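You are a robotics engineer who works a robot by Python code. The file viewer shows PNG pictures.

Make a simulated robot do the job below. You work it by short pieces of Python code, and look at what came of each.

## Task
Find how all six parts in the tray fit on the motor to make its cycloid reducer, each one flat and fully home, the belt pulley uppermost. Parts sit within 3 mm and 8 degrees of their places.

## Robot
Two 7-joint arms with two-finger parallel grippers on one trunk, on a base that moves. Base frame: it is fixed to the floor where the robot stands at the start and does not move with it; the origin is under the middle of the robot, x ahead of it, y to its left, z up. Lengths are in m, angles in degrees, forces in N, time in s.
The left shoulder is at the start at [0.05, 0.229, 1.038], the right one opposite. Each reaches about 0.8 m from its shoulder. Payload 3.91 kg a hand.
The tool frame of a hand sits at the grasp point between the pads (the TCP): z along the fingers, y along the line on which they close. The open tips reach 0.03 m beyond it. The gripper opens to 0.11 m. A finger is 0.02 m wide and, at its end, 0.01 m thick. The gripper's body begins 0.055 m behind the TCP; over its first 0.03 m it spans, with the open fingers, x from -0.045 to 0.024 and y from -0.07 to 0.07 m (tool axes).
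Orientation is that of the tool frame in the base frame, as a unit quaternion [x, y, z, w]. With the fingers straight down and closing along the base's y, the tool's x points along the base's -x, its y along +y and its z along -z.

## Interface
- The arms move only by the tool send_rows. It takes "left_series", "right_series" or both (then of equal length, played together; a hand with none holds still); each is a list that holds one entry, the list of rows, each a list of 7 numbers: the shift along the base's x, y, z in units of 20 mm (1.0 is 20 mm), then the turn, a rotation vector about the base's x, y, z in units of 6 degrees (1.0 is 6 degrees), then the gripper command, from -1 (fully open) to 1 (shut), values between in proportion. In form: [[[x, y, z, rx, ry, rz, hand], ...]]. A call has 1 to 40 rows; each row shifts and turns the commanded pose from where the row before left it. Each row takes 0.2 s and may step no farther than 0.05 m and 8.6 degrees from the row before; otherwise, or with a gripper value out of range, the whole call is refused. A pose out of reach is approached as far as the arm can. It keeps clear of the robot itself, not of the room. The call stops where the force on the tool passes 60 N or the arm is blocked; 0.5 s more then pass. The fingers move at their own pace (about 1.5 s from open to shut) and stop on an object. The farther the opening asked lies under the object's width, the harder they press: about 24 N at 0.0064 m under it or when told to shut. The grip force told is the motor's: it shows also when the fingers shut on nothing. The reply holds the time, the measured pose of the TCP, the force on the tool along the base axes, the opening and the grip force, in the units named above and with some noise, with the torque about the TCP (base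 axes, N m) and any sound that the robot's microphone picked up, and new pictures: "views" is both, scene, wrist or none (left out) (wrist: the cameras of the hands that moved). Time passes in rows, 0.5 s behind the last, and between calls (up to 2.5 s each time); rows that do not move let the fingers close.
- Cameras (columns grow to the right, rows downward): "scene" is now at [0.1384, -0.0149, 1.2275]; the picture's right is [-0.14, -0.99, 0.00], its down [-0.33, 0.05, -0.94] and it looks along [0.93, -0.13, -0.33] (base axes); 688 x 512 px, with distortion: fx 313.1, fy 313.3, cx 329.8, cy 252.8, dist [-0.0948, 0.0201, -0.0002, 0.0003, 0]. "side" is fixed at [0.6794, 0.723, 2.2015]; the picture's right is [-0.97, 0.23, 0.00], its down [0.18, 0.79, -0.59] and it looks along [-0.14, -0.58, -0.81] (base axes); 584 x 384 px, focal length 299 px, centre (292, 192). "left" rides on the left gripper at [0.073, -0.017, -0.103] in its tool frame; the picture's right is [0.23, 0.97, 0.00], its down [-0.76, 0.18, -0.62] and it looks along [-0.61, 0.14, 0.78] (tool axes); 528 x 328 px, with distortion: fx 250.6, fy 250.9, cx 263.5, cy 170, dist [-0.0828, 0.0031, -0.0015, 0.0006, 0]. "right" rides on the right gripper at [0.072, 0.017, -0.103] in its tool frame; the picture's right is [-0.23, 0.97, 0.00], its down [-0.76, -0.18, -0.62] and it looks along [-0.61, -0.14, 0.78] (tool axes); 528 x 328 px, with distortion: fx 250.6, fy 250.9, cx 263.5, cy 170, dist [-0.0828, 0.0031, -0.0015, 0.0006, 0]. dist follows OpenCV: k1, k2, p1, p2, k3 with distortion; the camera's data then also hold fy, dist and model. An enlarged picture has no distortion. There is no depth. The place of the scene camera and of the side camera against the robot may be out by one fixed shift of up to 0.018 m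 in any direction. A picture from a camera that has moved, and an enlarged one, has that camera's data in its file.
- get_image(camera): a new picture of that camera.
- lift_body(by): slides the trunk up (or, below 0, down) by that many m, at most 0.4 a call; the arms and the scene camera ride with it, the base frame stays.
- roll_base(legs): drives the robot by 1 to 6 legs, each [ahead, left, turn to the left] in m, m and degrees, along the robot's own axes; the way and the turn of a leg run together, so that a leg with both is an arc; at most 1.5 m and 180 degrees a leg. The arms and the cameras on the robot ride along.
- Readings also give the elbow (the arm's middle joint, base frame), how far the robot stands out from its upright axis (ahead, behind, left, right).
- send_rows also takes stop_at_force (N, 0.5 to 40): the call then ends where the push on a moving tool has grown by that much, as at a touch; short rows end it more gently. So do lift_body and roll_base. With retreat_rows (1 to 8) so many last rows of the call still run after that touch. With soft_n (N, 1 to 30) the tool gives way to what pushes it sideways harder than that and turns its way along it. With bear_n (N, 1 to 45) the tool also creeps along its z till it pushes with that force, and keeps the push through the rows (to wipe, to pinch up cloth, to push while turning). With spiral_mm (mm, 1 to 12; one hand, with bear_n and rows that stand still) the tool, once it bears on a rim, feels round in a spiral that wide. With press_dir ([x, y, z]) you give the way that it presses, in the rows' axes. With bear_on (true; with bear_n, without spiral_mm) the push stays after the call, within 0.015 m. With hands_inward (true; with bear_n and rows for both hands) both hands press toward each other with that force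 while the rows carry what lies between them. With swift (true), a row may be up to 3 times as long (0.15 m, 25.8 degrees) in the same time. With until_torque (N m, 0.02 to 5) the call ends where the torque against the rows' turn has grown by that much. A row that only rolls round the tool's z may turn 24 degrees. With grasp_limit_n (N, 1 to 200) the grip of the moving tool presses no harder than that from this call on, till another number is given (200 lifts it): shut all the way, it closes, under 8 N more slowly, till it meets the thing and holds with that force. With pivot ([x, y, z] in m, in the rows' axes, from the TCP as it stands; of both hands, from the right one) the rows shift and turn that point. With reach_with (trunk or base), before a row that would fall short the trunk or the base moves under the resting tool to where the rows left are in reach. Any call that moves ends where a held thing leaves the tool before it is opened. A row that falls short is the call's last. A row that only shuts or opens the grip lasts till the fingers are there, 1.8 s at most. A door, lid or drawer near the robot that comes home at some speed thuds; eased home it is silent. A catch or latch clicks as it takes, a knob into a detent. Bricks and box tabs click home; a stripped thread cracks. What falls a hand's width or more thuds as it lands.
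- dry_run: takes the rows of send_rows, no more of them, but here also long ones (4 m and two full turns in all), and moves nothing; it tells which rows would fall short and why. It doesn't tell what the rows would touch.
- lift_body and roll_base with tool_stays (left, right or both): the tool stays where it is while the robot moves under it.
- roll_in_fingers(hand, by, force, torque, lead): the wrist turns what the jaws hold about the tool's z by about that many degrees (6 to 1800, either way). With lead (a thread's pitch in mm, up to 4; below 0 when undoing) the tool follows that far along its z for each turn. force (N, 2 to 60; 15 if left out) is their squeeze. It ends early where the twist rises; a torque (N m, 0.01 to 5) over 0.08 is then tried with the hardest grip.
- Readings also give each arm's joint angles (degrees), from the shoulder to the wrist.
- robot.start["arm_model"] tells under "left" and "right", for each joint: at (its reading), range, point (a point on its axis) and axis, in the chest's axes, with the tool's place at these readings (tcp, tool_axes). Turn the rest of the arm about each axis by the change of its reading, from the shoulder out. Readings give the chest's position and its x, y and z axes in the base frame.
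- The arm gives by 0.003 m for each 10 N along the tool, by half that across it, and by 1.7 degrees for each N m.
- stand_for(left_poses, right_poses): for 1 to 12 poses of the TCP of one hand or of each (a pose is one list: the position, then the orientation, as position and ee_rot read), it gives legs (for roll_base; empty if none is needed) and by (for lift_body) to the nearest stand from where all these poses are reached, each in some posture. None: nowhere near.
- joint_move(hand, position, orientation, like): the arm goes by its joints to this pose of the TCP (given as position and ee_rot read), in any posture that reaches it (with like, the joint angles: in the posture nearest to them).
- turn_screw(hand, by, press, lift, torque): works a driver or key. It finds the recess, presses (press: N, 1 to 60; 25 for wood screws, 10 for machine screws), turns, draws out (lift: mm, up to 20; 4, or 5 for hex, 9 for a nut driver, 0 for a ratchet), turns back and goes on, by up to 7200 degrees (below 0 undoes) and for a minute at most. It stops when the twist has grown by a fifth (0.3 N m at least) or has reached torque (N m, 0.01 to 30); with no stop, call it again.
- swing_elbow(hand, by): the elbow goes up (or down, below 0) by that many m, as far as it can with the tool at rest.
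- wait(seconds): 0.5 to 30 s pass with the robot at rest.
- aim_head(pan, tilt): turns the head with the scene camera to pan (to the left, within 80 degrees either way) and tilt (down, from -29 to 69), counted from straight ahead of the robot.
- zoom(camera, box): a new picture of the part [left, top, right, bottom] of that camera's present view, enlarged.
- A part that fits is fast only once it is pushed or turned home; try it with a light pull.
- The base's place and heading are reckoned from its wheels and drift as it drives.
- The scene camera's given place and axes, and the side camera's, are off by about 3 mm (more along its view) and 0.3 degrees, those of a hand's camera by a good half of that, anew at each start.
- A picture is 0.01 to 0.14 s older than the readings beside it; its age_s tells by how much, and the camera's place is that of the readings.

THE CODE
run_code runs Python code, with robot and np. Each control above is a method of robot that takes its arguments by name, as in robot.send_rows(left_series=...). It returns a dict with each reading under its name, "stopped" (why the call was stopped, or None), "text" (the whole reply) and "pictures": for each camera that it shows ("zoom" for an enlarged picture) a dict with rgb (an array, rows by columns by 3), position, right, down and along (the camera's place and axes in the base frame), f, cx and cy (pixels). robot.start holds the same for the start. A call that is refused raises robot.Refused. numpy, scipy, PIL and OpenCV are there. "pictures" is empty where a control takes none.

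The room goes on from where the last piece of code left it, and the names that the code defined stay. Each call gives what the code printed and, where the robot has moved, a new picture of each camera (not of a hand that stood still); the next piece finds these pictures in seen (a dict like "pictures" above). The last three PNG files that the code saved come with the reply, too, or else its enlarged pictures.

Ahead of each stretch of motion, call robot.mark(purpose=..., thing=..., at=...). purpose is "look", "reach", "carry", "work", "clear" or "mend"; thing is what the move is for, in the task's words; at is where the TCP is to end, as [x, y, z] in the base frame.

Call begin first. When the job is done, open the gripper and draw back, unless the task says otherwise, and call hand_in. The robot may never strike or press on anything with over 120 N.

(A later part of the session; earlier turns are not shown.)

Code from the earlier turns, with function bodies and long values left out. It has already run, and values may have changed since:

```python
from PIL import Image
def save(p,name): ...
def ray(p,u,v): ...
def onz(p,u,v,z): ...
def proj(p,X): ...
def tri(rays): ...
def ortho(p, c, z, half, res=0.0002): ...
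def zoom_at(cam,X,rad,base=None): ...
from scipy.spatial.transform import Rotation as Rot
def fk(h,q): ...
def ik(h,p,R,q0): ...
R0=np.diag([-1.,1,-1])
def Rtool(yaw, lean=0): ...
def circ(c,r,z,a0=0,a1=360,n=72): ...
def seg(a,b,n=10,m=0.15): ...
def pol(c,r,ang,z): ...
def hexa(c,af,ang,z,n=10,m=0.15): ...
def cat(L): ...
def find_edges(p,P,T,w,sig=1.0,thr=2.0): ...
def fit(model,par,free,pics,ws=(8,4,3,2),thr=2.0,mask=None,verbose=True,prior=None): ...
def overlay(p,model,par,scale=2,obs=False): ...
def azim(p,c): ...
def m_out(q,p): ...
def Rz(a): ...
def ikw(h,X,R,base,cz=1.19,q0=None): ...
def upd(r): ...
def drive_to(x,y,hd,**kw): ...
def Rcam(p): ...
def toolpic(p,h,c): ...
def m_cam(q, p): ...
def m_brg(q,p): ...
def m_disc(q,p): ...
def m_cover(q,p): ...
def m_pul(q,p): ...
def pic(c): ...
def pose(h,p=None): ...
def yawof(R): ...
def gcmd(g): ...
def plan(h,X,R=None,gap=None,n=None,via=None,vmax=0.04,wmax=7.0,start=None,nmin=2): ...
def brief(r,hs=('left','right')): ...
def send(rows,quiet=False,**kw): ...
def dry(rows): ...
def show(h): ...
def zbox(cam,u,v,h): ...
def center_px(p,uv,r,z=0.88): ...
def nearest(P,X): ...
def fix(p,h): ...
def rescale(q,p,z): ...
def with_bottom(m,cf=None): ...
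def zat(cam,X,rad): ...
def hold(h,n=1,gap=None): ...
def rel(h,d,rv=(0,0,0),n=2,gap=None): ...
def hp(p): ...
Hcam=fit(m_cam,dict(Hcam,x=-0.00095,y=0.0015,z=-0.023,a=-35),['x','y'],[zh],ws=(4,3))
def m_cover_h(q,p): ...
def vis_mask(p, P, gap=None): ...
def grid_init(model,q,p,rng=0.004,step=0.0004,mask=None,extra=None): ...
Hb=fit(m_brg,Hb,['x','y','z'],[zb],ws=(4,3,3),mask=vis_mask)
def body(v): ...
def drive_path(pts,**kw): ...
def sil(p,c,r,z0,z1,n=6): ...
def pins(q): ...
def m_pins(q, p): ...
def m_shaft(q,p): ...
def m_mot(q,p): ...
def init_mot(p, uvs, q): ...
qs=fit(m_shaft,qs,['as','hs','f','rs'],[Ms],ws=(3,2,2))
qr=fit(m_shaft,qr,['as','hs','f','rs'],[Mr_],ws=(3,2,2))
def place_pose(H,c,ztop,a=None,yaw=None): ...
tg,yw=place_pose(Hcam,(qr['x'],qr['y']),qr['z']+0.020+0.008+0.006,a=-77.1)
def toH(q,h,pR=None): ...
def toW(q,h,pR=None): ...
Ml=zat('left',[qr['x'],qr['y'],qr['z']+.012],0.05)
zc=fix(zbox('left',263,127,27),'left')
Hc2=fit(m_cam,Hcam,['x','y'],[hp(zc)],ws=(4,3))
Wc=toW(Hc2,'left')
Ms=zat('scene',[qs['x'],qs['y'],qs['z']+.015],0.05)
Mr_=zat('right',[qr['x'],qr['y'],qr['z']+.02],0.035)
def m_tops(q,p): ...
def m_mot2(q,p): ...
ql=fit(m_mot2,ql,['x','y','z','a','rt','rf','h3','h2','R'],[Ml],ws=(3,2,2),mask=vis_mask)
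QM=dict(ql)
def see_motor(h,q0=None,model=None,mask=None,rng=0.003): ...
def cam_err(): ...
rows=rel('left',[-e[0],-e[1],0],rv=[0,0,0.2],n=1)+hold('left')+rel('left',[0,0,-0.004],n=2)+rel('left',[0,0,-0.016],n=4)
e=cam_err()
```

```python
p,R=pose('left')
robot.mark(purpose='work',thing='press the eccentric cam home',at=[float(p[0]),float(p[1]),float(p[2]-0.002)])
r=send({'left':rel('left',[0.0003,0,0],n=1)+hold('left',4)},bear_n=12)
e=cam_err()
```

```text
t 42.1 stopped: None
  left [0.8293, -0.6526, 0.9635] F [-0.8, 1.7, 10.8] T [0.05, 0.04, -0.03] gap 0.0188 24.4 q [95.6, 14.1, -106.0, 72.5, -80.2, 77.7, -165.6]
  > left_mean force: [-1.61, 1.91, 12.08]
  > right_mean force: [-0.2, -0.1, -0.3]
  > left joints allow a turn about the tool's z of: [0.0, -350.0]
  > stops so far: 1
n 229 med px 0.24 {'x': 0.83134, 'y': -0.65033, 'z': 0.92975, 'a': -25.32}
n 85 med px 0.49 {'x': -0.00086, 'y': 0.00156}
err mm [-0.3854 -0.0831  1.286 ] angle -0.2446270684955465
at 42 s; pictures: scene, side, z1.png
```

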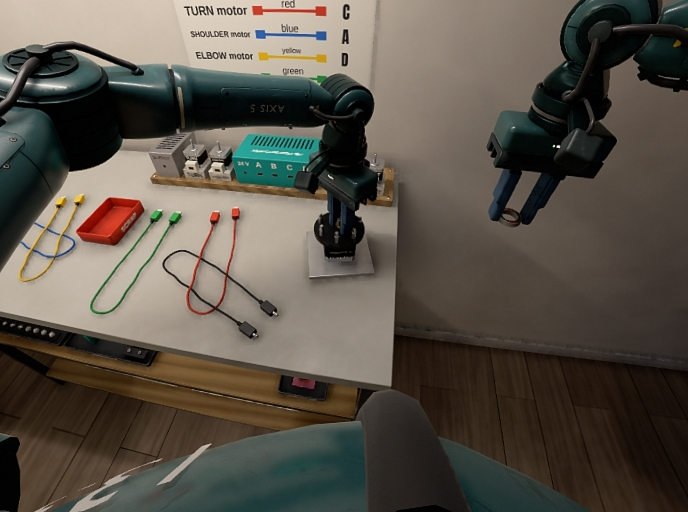

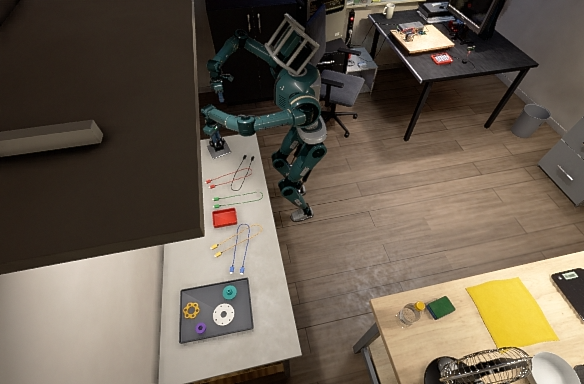

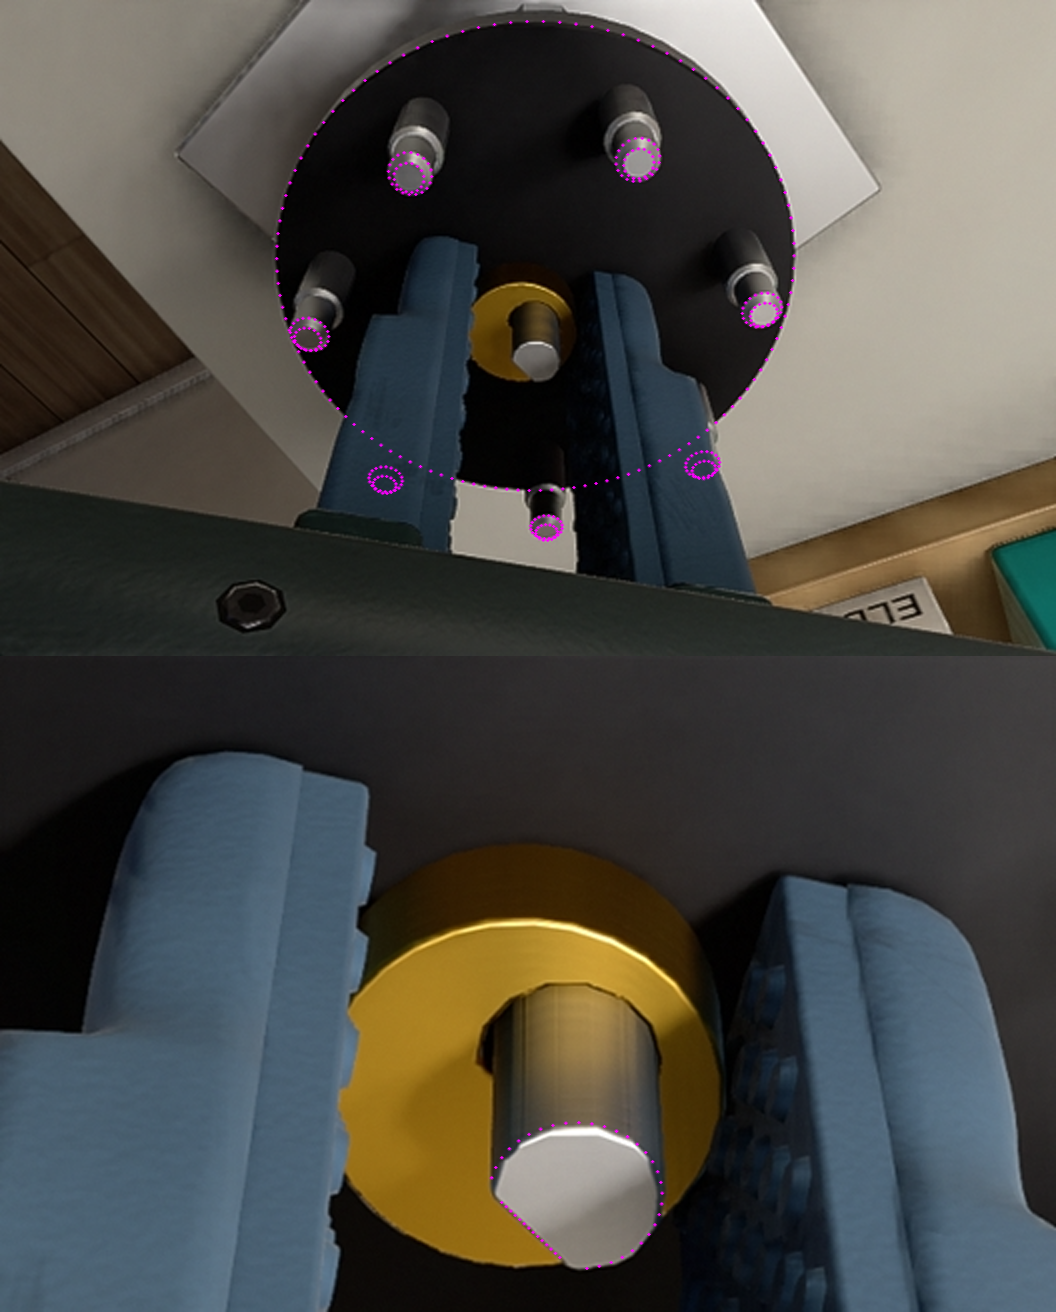

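```python
robot.mark(purpose='work',thing='light pull on the eccentric cam',at=[float(p[0]),float(p[1]),float(p[2])])
r=send({'left':rel('left',[0,0,0.0025],n=2)+hold('left',2)})
e=cam_err()
```

```text
t 43.0 stopped: None
  left [0.8294, -0.6526, 0.9635] F [-1.5, 2.7, 7.6] T [0.02, 0.01, 0.0] gap 0.0188 23.9 q [95.6, 14.1, -106.0, 72.5, -80.2, 77.8, -165.6]
  > left_mean force: [-2.07, 3.09, 7.61]
  > right_mean force: [-0.31, 0.18, 0.35]
  > left joints allow a turn about the tool's z of: [0.0, -350.0]
  > stops so far: 1
n 233 med px 0.22 {'x': 0.83137, 'y': -0.6503, 'z': 0.92973, 'a': -25.31}
n 83 med px 0.50 {'x': -0.00085, 'y': 0.00158}
err mm [-0.3313 -0.1022  1.2802] angle -0.2269707021599885
at 43 s; pictures: scene, side, z1.png
```

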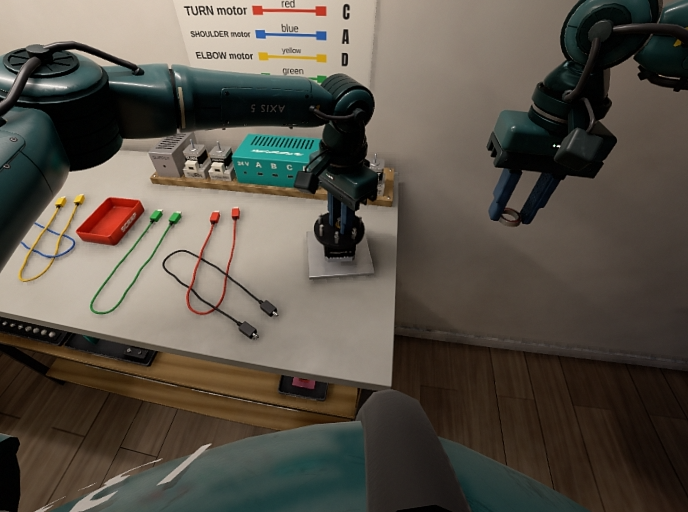

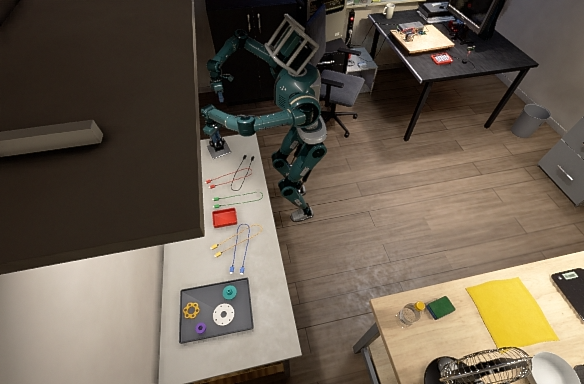

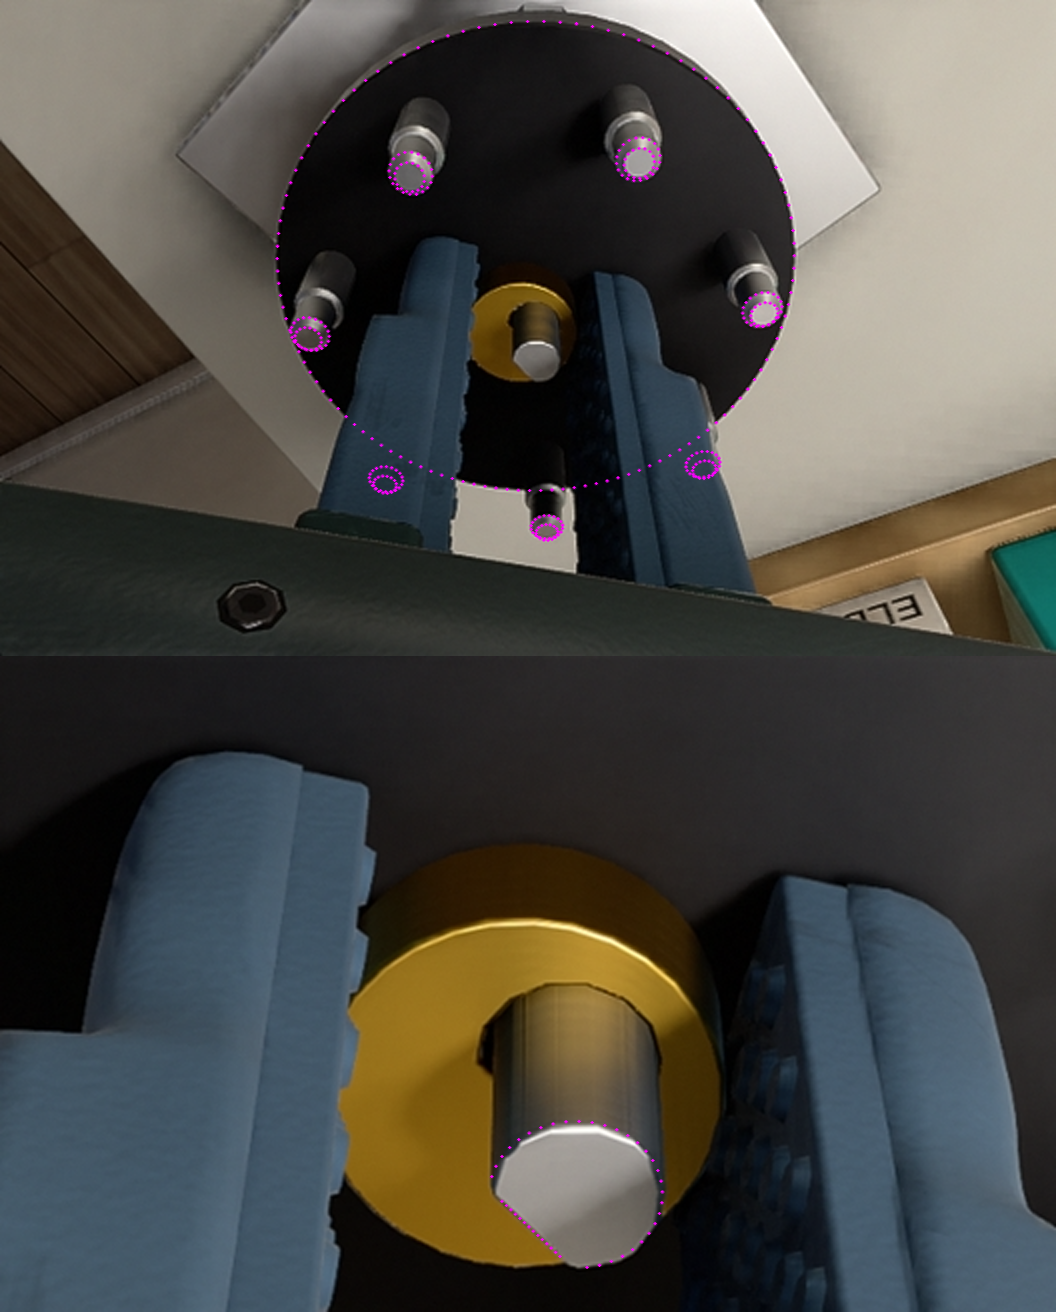

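```python
r=send({'left':rel('left',[0,0,0.0045],n=2)+hold('left',2)})
e=cam_err()
```

```text
t 43.9 stopped: None
  left [0.8296, -0.6526, 0.964] F [-0.6, 2.0, -0.3] T [0.02, 0.02, -0.04] gap 0.0188 24.3 q [95.7, 14.1, -105.9, 72.5, -80.1, 78.0, -165.6]
  > left_mean force: [-0.29, 1.98, -0.32]
  > right_mean force: [0.22, 0.06, -0.27]
  > left joints allow a turn about the tool's z of: [0.0, -350.0]
  > stops so far: 1
n 231 med px 0.23 {'x': 0.83141, 'y': -0.65084, 'z': 0.92976, 'a': -25.38}
n 87 med px 0.48 {'x': -0.00086, 'y': 0.00158}
err mm [-0.1958 -0.1107  1.7461] angle -0.25536249270381006
at 44 s; pictures: scene, side, z1.png
```

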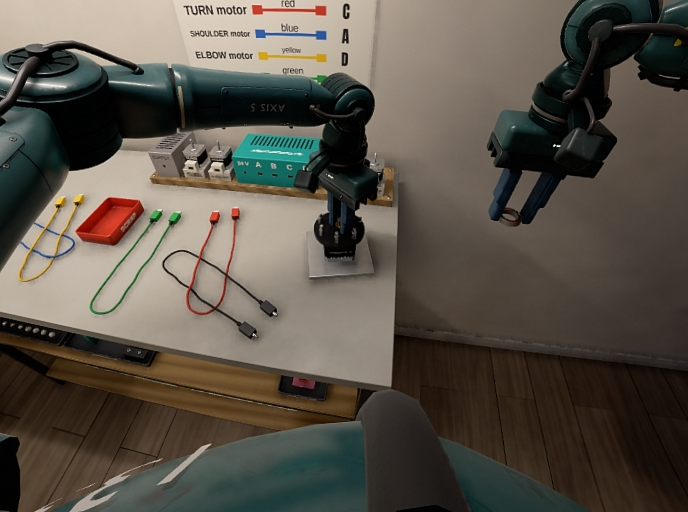

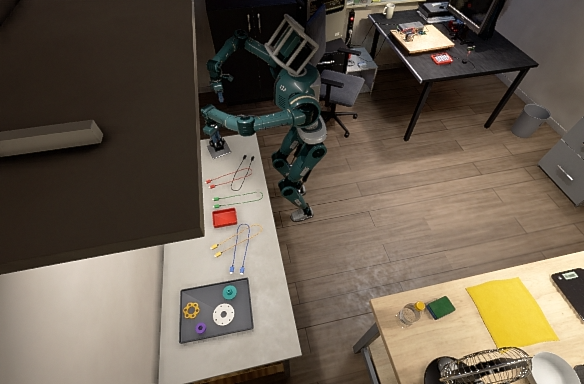

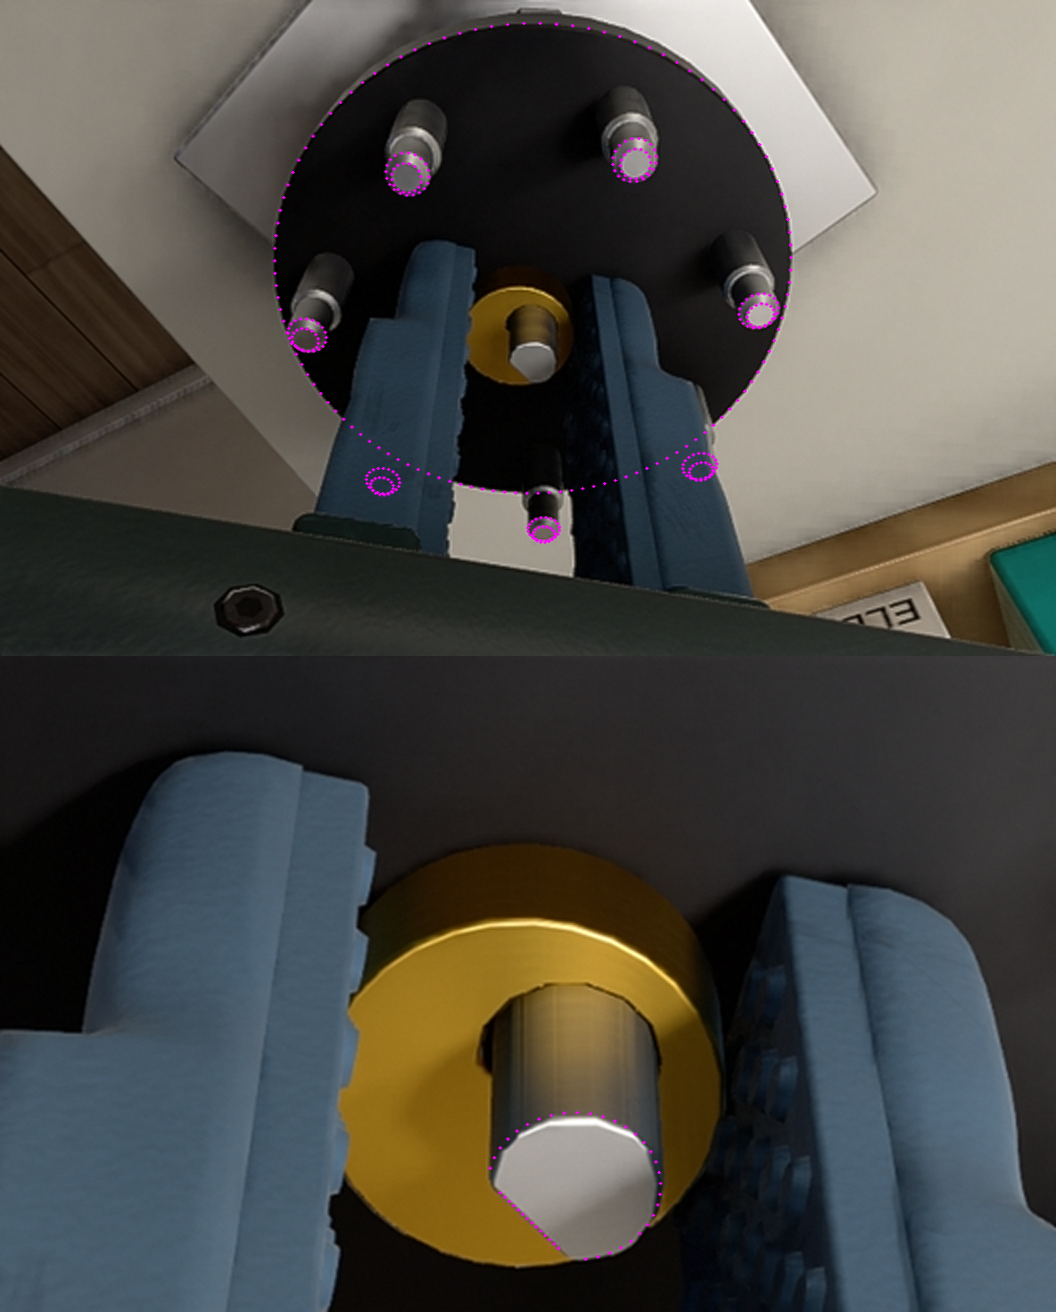

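```python
robot.mark(purpose='work',thing='press the eccentric cam home',at=[float(p[0]),float(p[1]),float(p[2]-0.001)])
r=send({'left':rel('left',[0,0.0004,-0.002],n=2)+hold('left',1)})
robot.mark(purpose='clear',thing='eccentric cam',at=[0.83,-0.39,1.07])
r=send({'left':rel('left',[0,0,0.001],n=1,gap=0.026)+hold('left',1,gap=0.026)})
e=cam_err()
def clearance(q,c,yaw,t0,t1,rp=0.004,lat=0.0):
    m=1
    for P in pins(q):
        v=Rz(yaw).T@(P-np.array([c[0],c[1],q['z']])); dx=max(abs(v[0]-lat)-0.01,0); dy=max(t0-abs(v[1]),abs(v[1])-t1,0); m=min(m,np.hypot(dx,dy)-rp)
    return m
ce=pol((QM['x'],QM['y']),0.003,-77,0)
print([(y,round(1000*clearance(QM,ce,y,0.0154,0.0285),1)) for y in range(-130,61,10)])
```

```text
t 44.6 stopped: None
  left [0.8295, -0.6526, 0.9635] F [-1.2, 1.0, 2.7] T [0.06, -0.03, -0.05] gap 0.0188 24.2 q [95.6, 14.2, -105.9, 72.6, -80.2, 77.8, -165.6]
  > left joints allow a turn about the tool's z of: [0.0, -350.0]
  > stops so far: 1
t 45.2 stopped: None
  left [0.8316, -0.6531, 0.9616] F [1.0, -0.3, -0.5] T [0.02, -0.03, -0.04] gap 0.026 0.1 q [95.5, 14.1, -105.9, 72.5, -80.3, 77.8, -165.5]
  > left joints allow a turn about the tool's z of: [0.0, -350.0]
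  > stops so far: 1
n 224 med px 0.21 {'x': 0.83194, 'y': -0.65099, 'z': 0.92968, 'a': -25.31}
n 57 med px 0.57 {'x': -0.00121, 'y': 0.00205}
err mm [-0.0535 -0.4591  0.8136] angle -0.275104624042001
[(-130, np.float64(0.0)), (-120, np.float64(1.3)), (-110, np.float64(1.7)), (-100, np.float64(1.1)), (-90, np.float64(0.2)), (-80, np.float64(2.6)), (-70, np.float64(2.3)), (-60, np.float64(0.1)), (-50, np.float64(1.4)), (-40, np.float64(1.7)), (-30, np.float64(0.9)), (-20, np.float64(0.3)), (-10, np.float64(-0.4)), (0, np.float64(-0.4)), (10, np.float64(0.4)), (20, np.float64(0.3)), (30, np.float64(-0.9)), (40, np.float64(0.9)), (50, np.float64(0.0)), (60, np.float64(1.3))]
at 45 s; pictures: scene, left, side, z1.png
```

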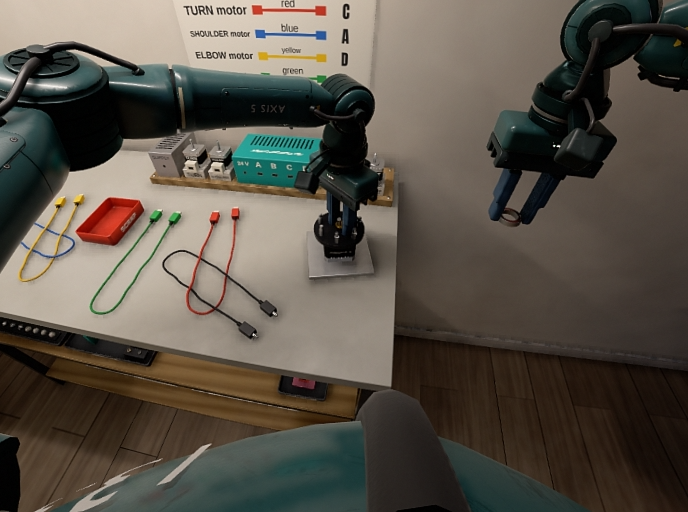

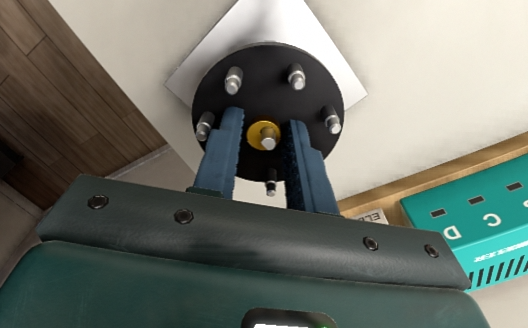

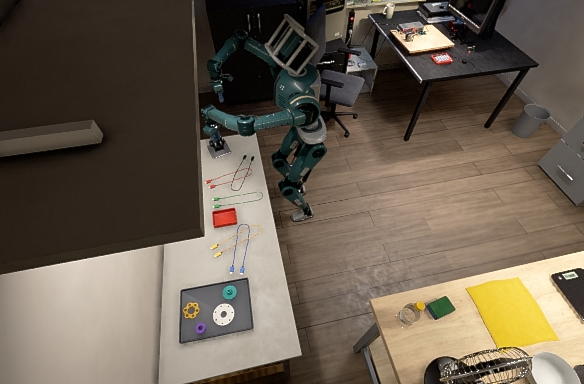

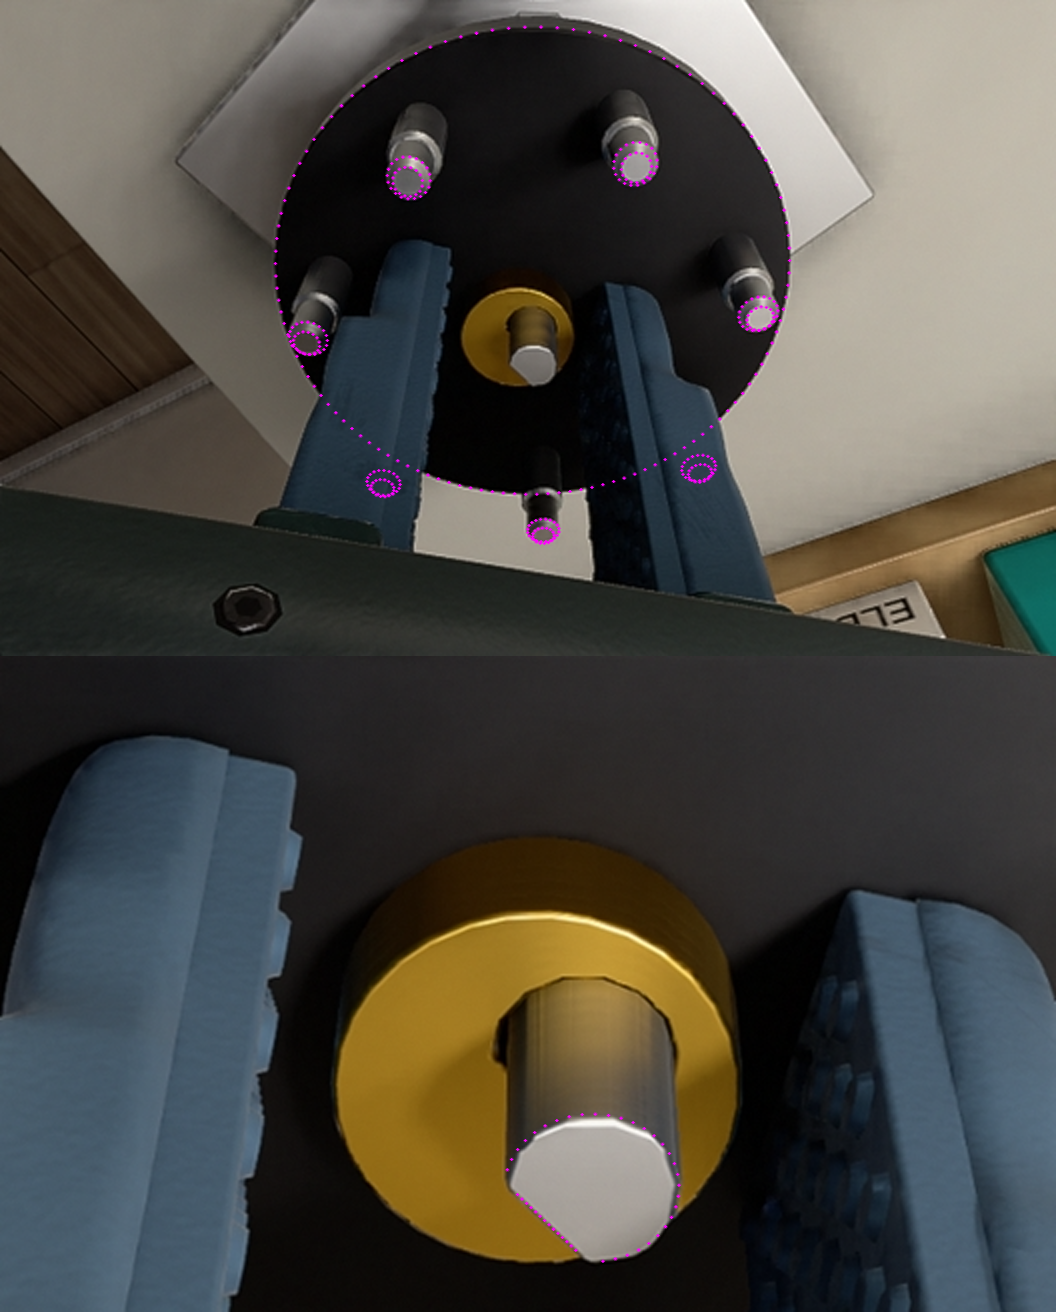

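```python
p,R=pose('left')
up=rel('left',[0,0,0.012],n=1)+rel('left',[0,0,0.022],n=1)
rowsL=up+plan('left',body([0.56,0.32,1.06]),Rtool(14),gap=0.084,via=[p+[0,0,0.1]],start=(p+[0,0,0.034],R),n=12)
qr,_=see_motor('right',qr|dict(rf=QM['rf'],h3=QM['h3']-0.0007),rng=0.002)
ce=pol((0.8320,-0.6503),0.003,-77,0)
tg,_=place_pose(Hb,ce,0.9305+0.007+0.028,yaw=-76.8); print(tg)
rowsR=plan('right',tg,Rtool(-76.8),via=[[tg[0],tg[1]-0.02,1.08]],n=16)
rows={'left':rowsL+[[0.]*6+[gcmd(0.084)]]*9,'right':hold('right',7)+rowsR}
d=dry(rows)
if d['text'].startswith('every'):
    robot.mark(purpose='carry',thing='bearing onto the cam (the left hand draws back)',at=[float(tg[0]),float(tg[1]),float(tg[2]-0.028)])
    r=send(rows); p,R=show('right')
    q,z=see_motor('right')
    Image.fromarray(overlay(z,m_mot2,q,3)).save('z1.png')
```

```text
n 232 med px 0.37 {'x': 0.83175, 'y': -0.64939, 'z': 0.93195, 'a': -25.53}
[ 0.8327 -0.6534  0.9906]
dry: every row is in reach
t 50.2 stopped: None
  left [0.8574, -0.3819, 1.0619] F [-0.6, -0.9, 0.5] T [-0.03, 0.02, 0.02] gap 0.0842 0.0 q [106.7, 44.0, -106.8, 70.5, -76.9, 89.2, -141.4]
  right [0.8338, -0.6538, 0.9895] F [0.3, 0.3, -0.1] T [0.0, -0.01, -0.02] gap 0.0308 23.9 q [100.4, -4.8, -112.0, 55.7, -68.3, 77.6, -47.0]
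  > left joints allow a turn about the tool's z of: [30.0, -320.0]
  > right joints allow a turn about the tool's z of: [230.0, -120.0]
  > stops so far: 1
right tcp [ 0.8341 -0.652   0.9905] yaw -76.72 z axis [ 0.0039 -0.0022 -1.    ]
n 230 med px 0.17 {'x': 0.83275, 'y': -0.64804, 'z': 0.93169, 'a': -25.38}
at 50 s; pictures: scene, right, left, side, z1.png
```

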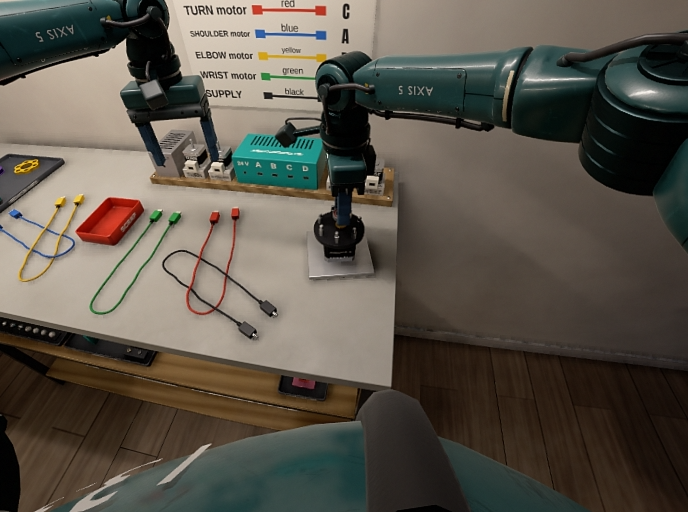

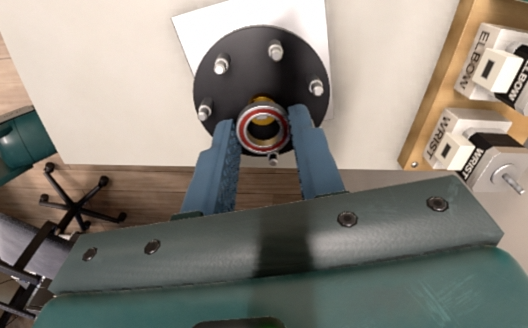

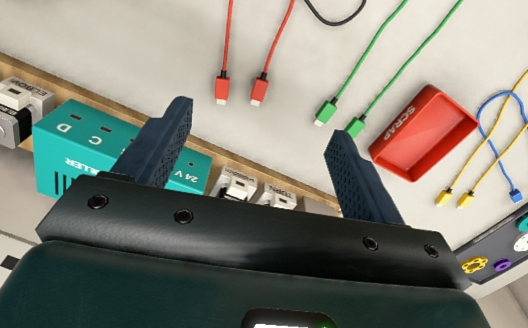

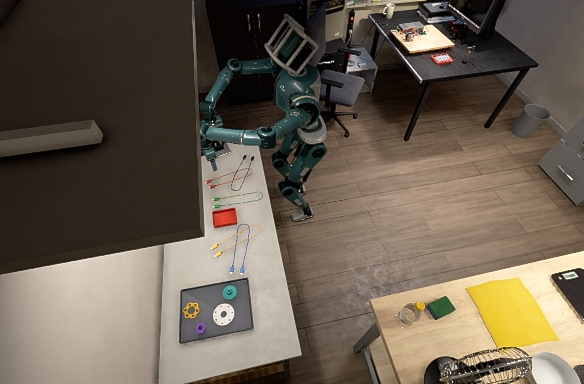

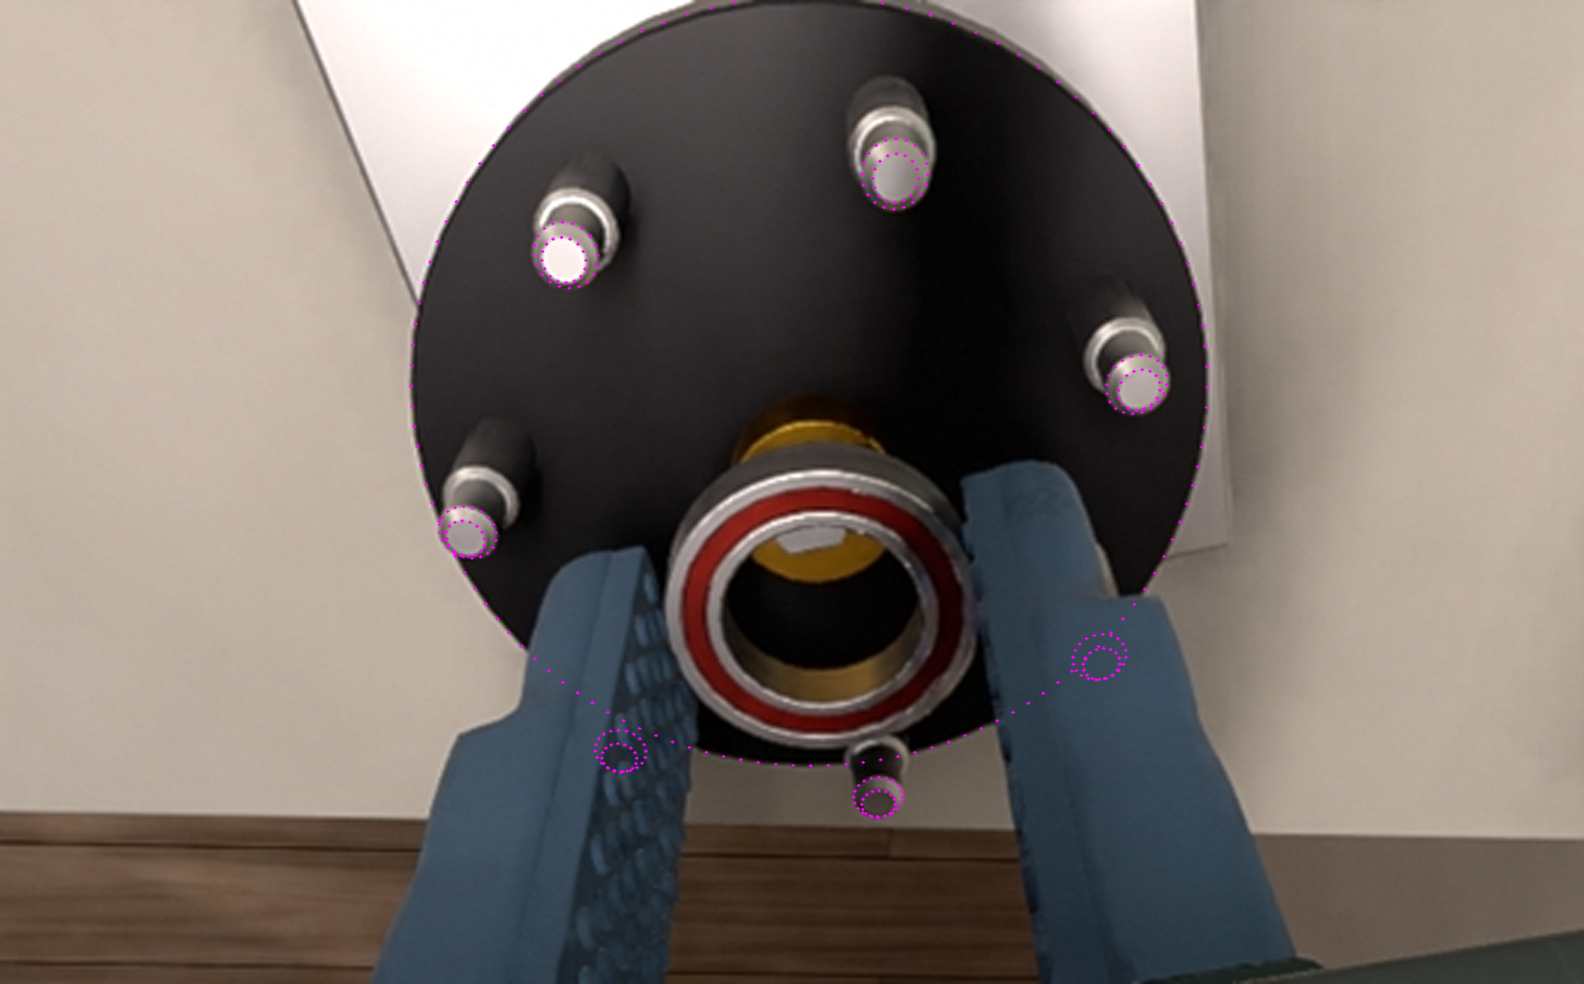

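```python
ZP=0.0012  # true plate surface above the model's z
def m_c(q,p): return circ((q['x'],q['y']),q['R'],q['z'],n=72)
def behind_ring(p,P,W,r_in,r_out,t):
    o=np.array(p['position']); hid=np.zeros(len(P),bool)
    for zz in np.linspace(W['z']-t,W['z'],5):
        s=(zz-o[2])/(P[:,2]-o[2]); X=o+(P-o)*s[:,None]; rr=np.hypot(X[:,0]-W['x'],X[:,1]-W['y'])
        hid|=(rr>r_in)&(rr<r_out)&(s<1)
    return hid
def brg_err():
    q,z=see_motor('right',QR)
    zb=fix(zbox('right',264,124,36),'right'); H=fit(m_brg,Hb,['x','y'],[hp(zb)],ws=(4,3,3),mask=vis_mask); fit(m_brg,Hb,['x','y','z'],[hp(zb)],ws=(4,3,3),mask=vis_mask); W=toW(H,'right')
    c=pol((q['x'],q['y']),0.003,q['a']-360/7,q['z']+ZP+0.008)
    mk=lambda p,P: vis_mask(p,P)&~behind_ring(p,P,W,0.0098,0.0165,0.007)
    qc=dict(x=c[0],y=c[1],z=c[2],R=0.0097)
    try: qc=fit(m_c,qc,['x','y'],[zb],ws=(6,4,3),mask=mk)
    except Exception as ex: print(ex)
    print('cam vs nominal mm',1000*(qc['x']-c[0]),1000*(qc['y']-c[1]))
    e=np.array([W['x']-qc['x'],W['y']-qc['y'],W['z']-0.007-q['z']-ZP]); print('err mm',e*1000)
    Image.fromarray(np.vstack([overlay(z,m_mot2,q,2),overlay(zb,lambda q_,p:cat([m_c(qc,p),m_brg(W,p)]),q,2)])).save('z1.png')
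    return e
QR=dict(q)
e=brg_err()
assert np.hypot(e[0],e[1])<0.003
r=send({'right':plan('right',p+[-e[0],-e[1],0.0100-e[2]],None,n=4,via=[p+[-e[0],-e[1],-0.005]])+hold('right')})
e=brg_err()
```

```text
n 235 med px 0.21 {'x': 0.8327, 'y': -0.64803, 'z': 0.93165, 'a': -25.38}
n 225 med px 0.32 {'x': -0.00023, 'y': -3e-05}
n 225 med px 0.33 {'x': -0.00026, 'y': -2e-05, 'z': -0.02504}
n 38 med px 0.62 {'x': 0.83337, 'y': -0.6511}
cam vs nominal mm -0.01062676942242824 -0.15469978372828486
err mm [ 0.7387 -0.7399 25.5064]
t 51.3 stopped: None
  right [0.8325, -0.6539, 0.9735] F [0.1, 0.2, -0.1] T [-0.01, -0.01, 0.02] gap 0.0308 23.5 q [98.9, -5.0, -112.6, 55.5, -69.0, 76.3, -47.0]
  > right joints allow a turn about the tool's z of: [230.0, -120.0]
  > stops so far: 1
n 241 med px 0.20 {'x': 0.83182, 'y': -0.64993, 'z': 0.9308, 'a': -25.4}
n 225 med px 0.31 {'x': -0.00022, 'y': -3e-05}
n 225 med px 0.29 {'x': -0.00031, 'y': 0.0, 'z': -0.02492}
n 32 med px 0.40 {'x': 0.8326, 'y': -0.6531}
cam vs nominal mm 0.0985785776906889 -0.2501169138225956
err mm [ 0.5361 -0.7263 10.4962]
at 51 s; pictures: scene, right, side, z1.png
```

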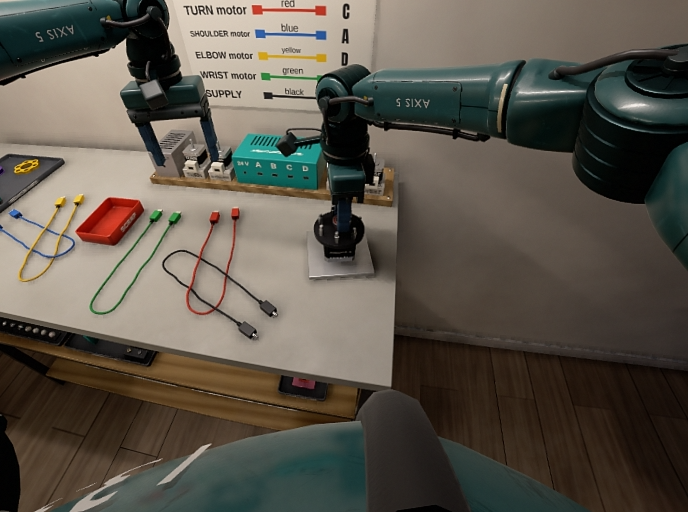

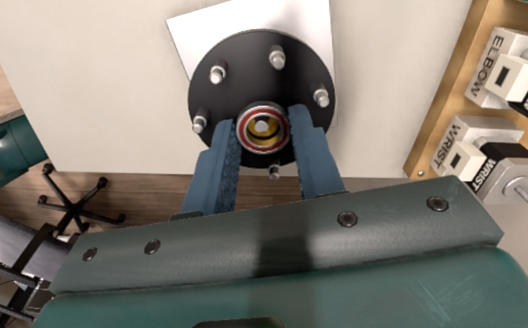

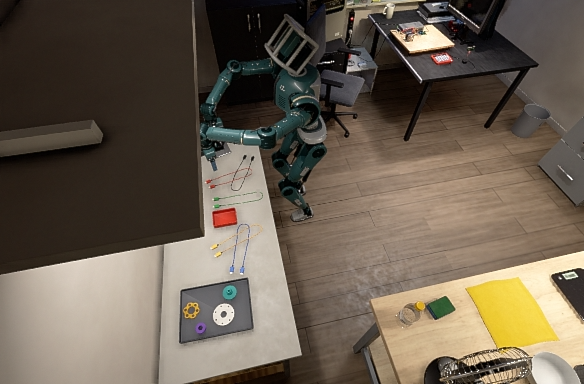

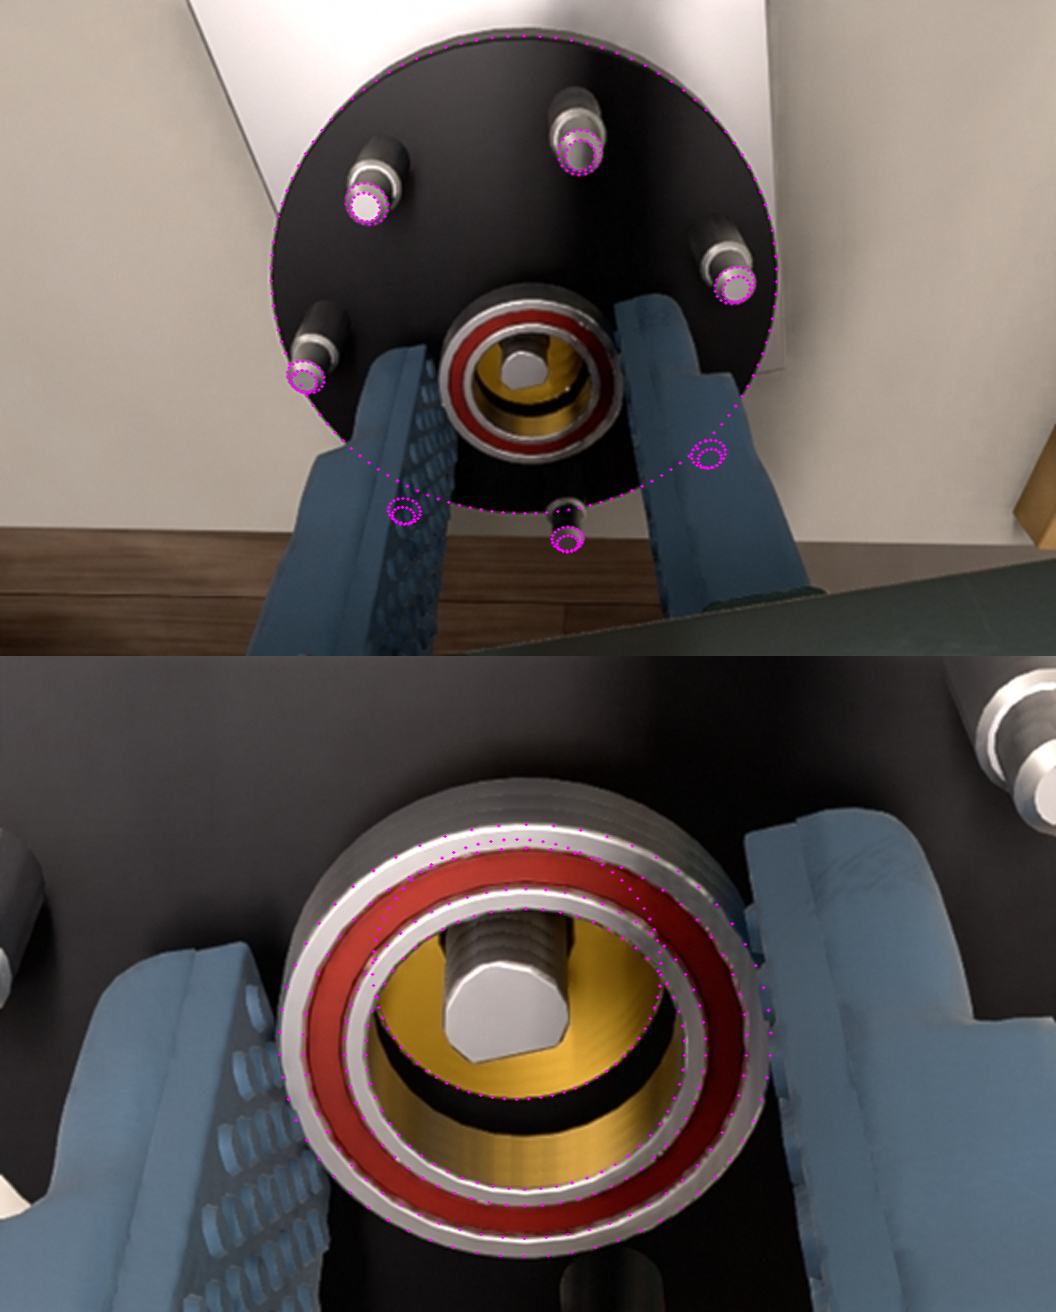

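```python
rows=rel('right',[-e[0],-e[1]+0.0001,-0.0005],n=1)+hold('right')+rel('right',[0,0,-0.004],n=2)+rel('right',[0,0,-0.007],n=2)
r=send({'right':rows},stop_at_force=5)
e=brg_err()
```

```text
t 53.0 stopped: stopped in row 6 (right hand): the force on the tool changed by as much as was asked; the commanded pose now lies on the row's line, as far along as the tool got
  right [0.8319, -0.6533, 0.9714] F [-0.6, 0.5, -0.6] T [0.0, -0.03, 0.03] gap 0.0308 23.8 q [98.6, -5.2, -112.7, 55.5, -69.3, 76.1, -46.8]
  > right joints allow a turn about the tool's z of: [230.0, -120.0]
  > stops so far: 1
  > stopped in row 6 (right hand): the force on the tool changed by as much as was asked; the commanded pose now lies on the row's line, as far along as the tool got
n 238 med px 0.23 {'x': 0.83165, 'y': -0.64837, 'z': 0.93067, 'a': -25.37}
n 175 med px 0.55 {'x': 0.0, 'y': -5e-05}
n 215 med px 0.44 {'x': -0.00146, 'y': 0.00032, 'z': -0.02291}
n 34 med px 0.19 {'x': 0.83241, 'y': -0.65136}
cam vs nominal mm 0.0736877384435175 -0.07628394418357498
err mm [-0.346   0.359   7.7453]
at 53 s; pictures: scene, side, z1.png
```

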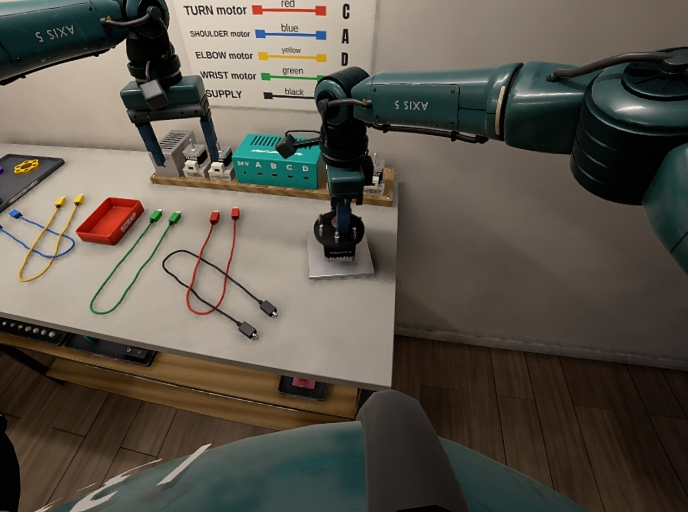

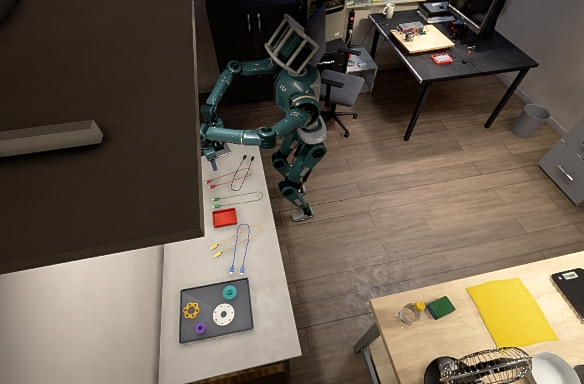

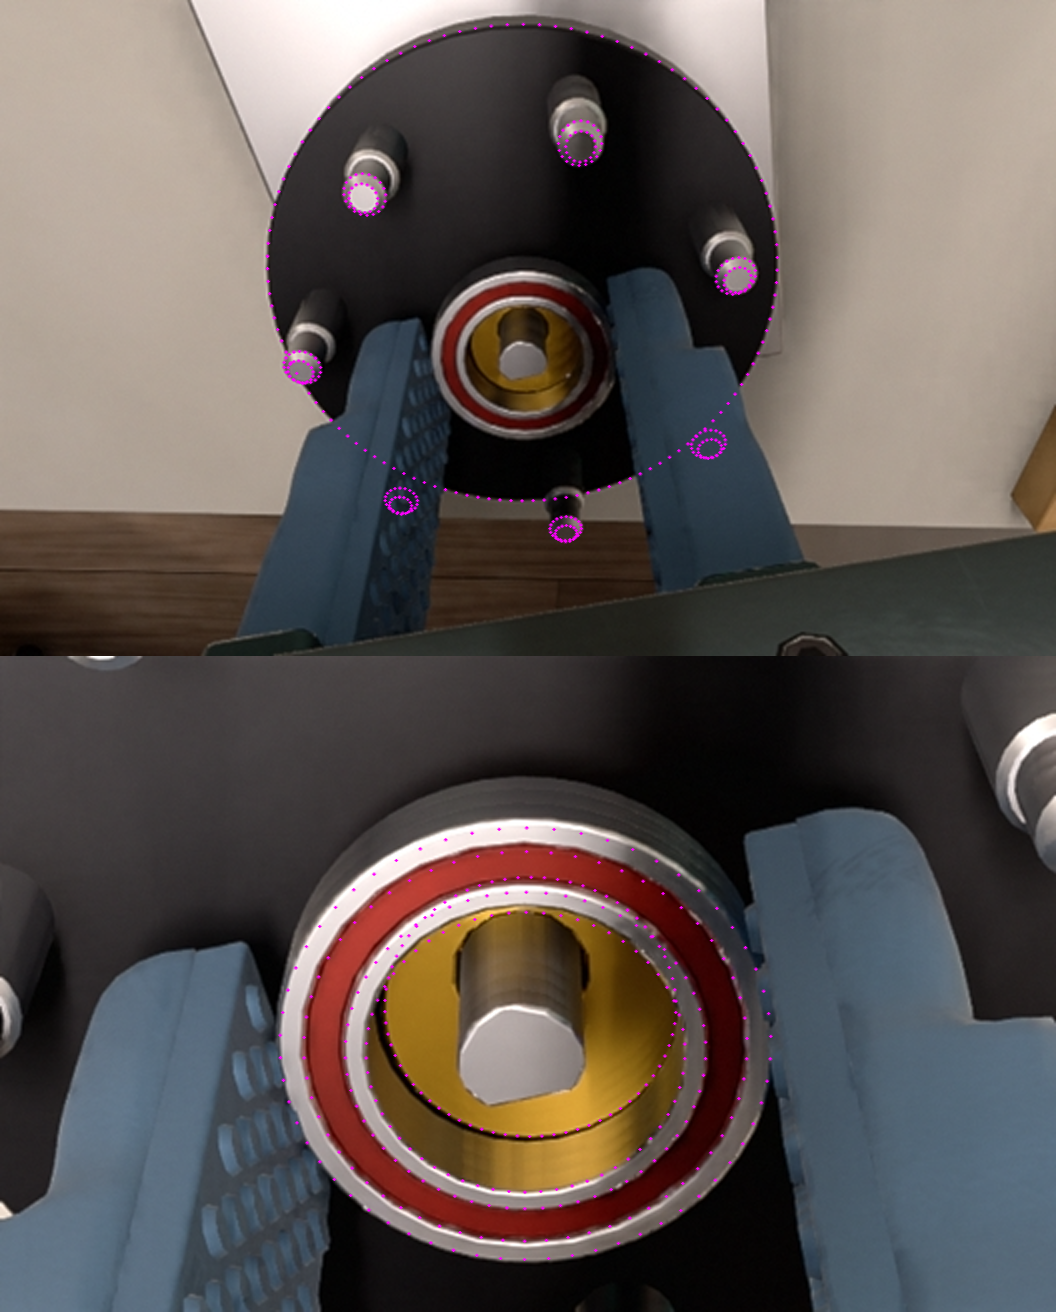

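```python
r=send({'right':rel('right',[0.0004,-0.00055,0.0],n=1)+hold('right',2)})
def m_tilt(m):
    def mm(q,p):
        P,T=m(q,p); c=np.array([q['x'],q['y'],q['z']]); A=Rot.from_rotvec([q.get('ax',0),q.get('ay',0),0],degrees=True).as_matrix()
        return (P-c)@A.T+c,T@A.T
    return mm
zb=fix(zbox('right',264,124,36),'right'); Ht=fit(m_tilt(m_brg),dict(Hb,ax=0,ay=-2),['x','y','z','ax','ay'],[hp(zb)],ws=(4,3,3),mask=vis_mask)
e=brg_err()
```

```text
t 53.6 stopped: None
  right [0.832, -0.6534, 0.9714] F [-0.1, -0.2, 1.0] T [0.0, 0.01, 0.0] gap 0.0308 24.3 q [98.6, -5.2, -112.7, 55.5, -69.3, 76.1, -46.8]
  > left_mean force: [-0.42, 0.19, 0.17]
  > right_mean force: [0.3, -0.02, 0.24]
  > right joints allow a turn about the tool's z of: [230.0, -120.0]
  > stops so far: 1
n 224 med px 0.35 {'x': -0.00039, 'y': -2e-05, 'z': -0.02491, 'ax': 0.37, 'ay': -2.47}
n 238 med px 0.26 {'x': 0.83164, 'y': -0.64842, 'z': 0.93079, 'a': -25.41}
n 175 med px 0.49 {'x': 0.0, 'y': -5e-05}
n 216 med px 0.45 {'x': -0.00145, 'y': 0.00032, 'z': -0.02292}
n 36 med px 0.22 {'x': 0.83244, 'y': -0.65142}
cam vs nominal mm 0.12231043561305999 -0.08280215975298155
err mm [-0.1971  0.3169  7.7291]
at 54 s; pictures: scene, side, z1.png
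```

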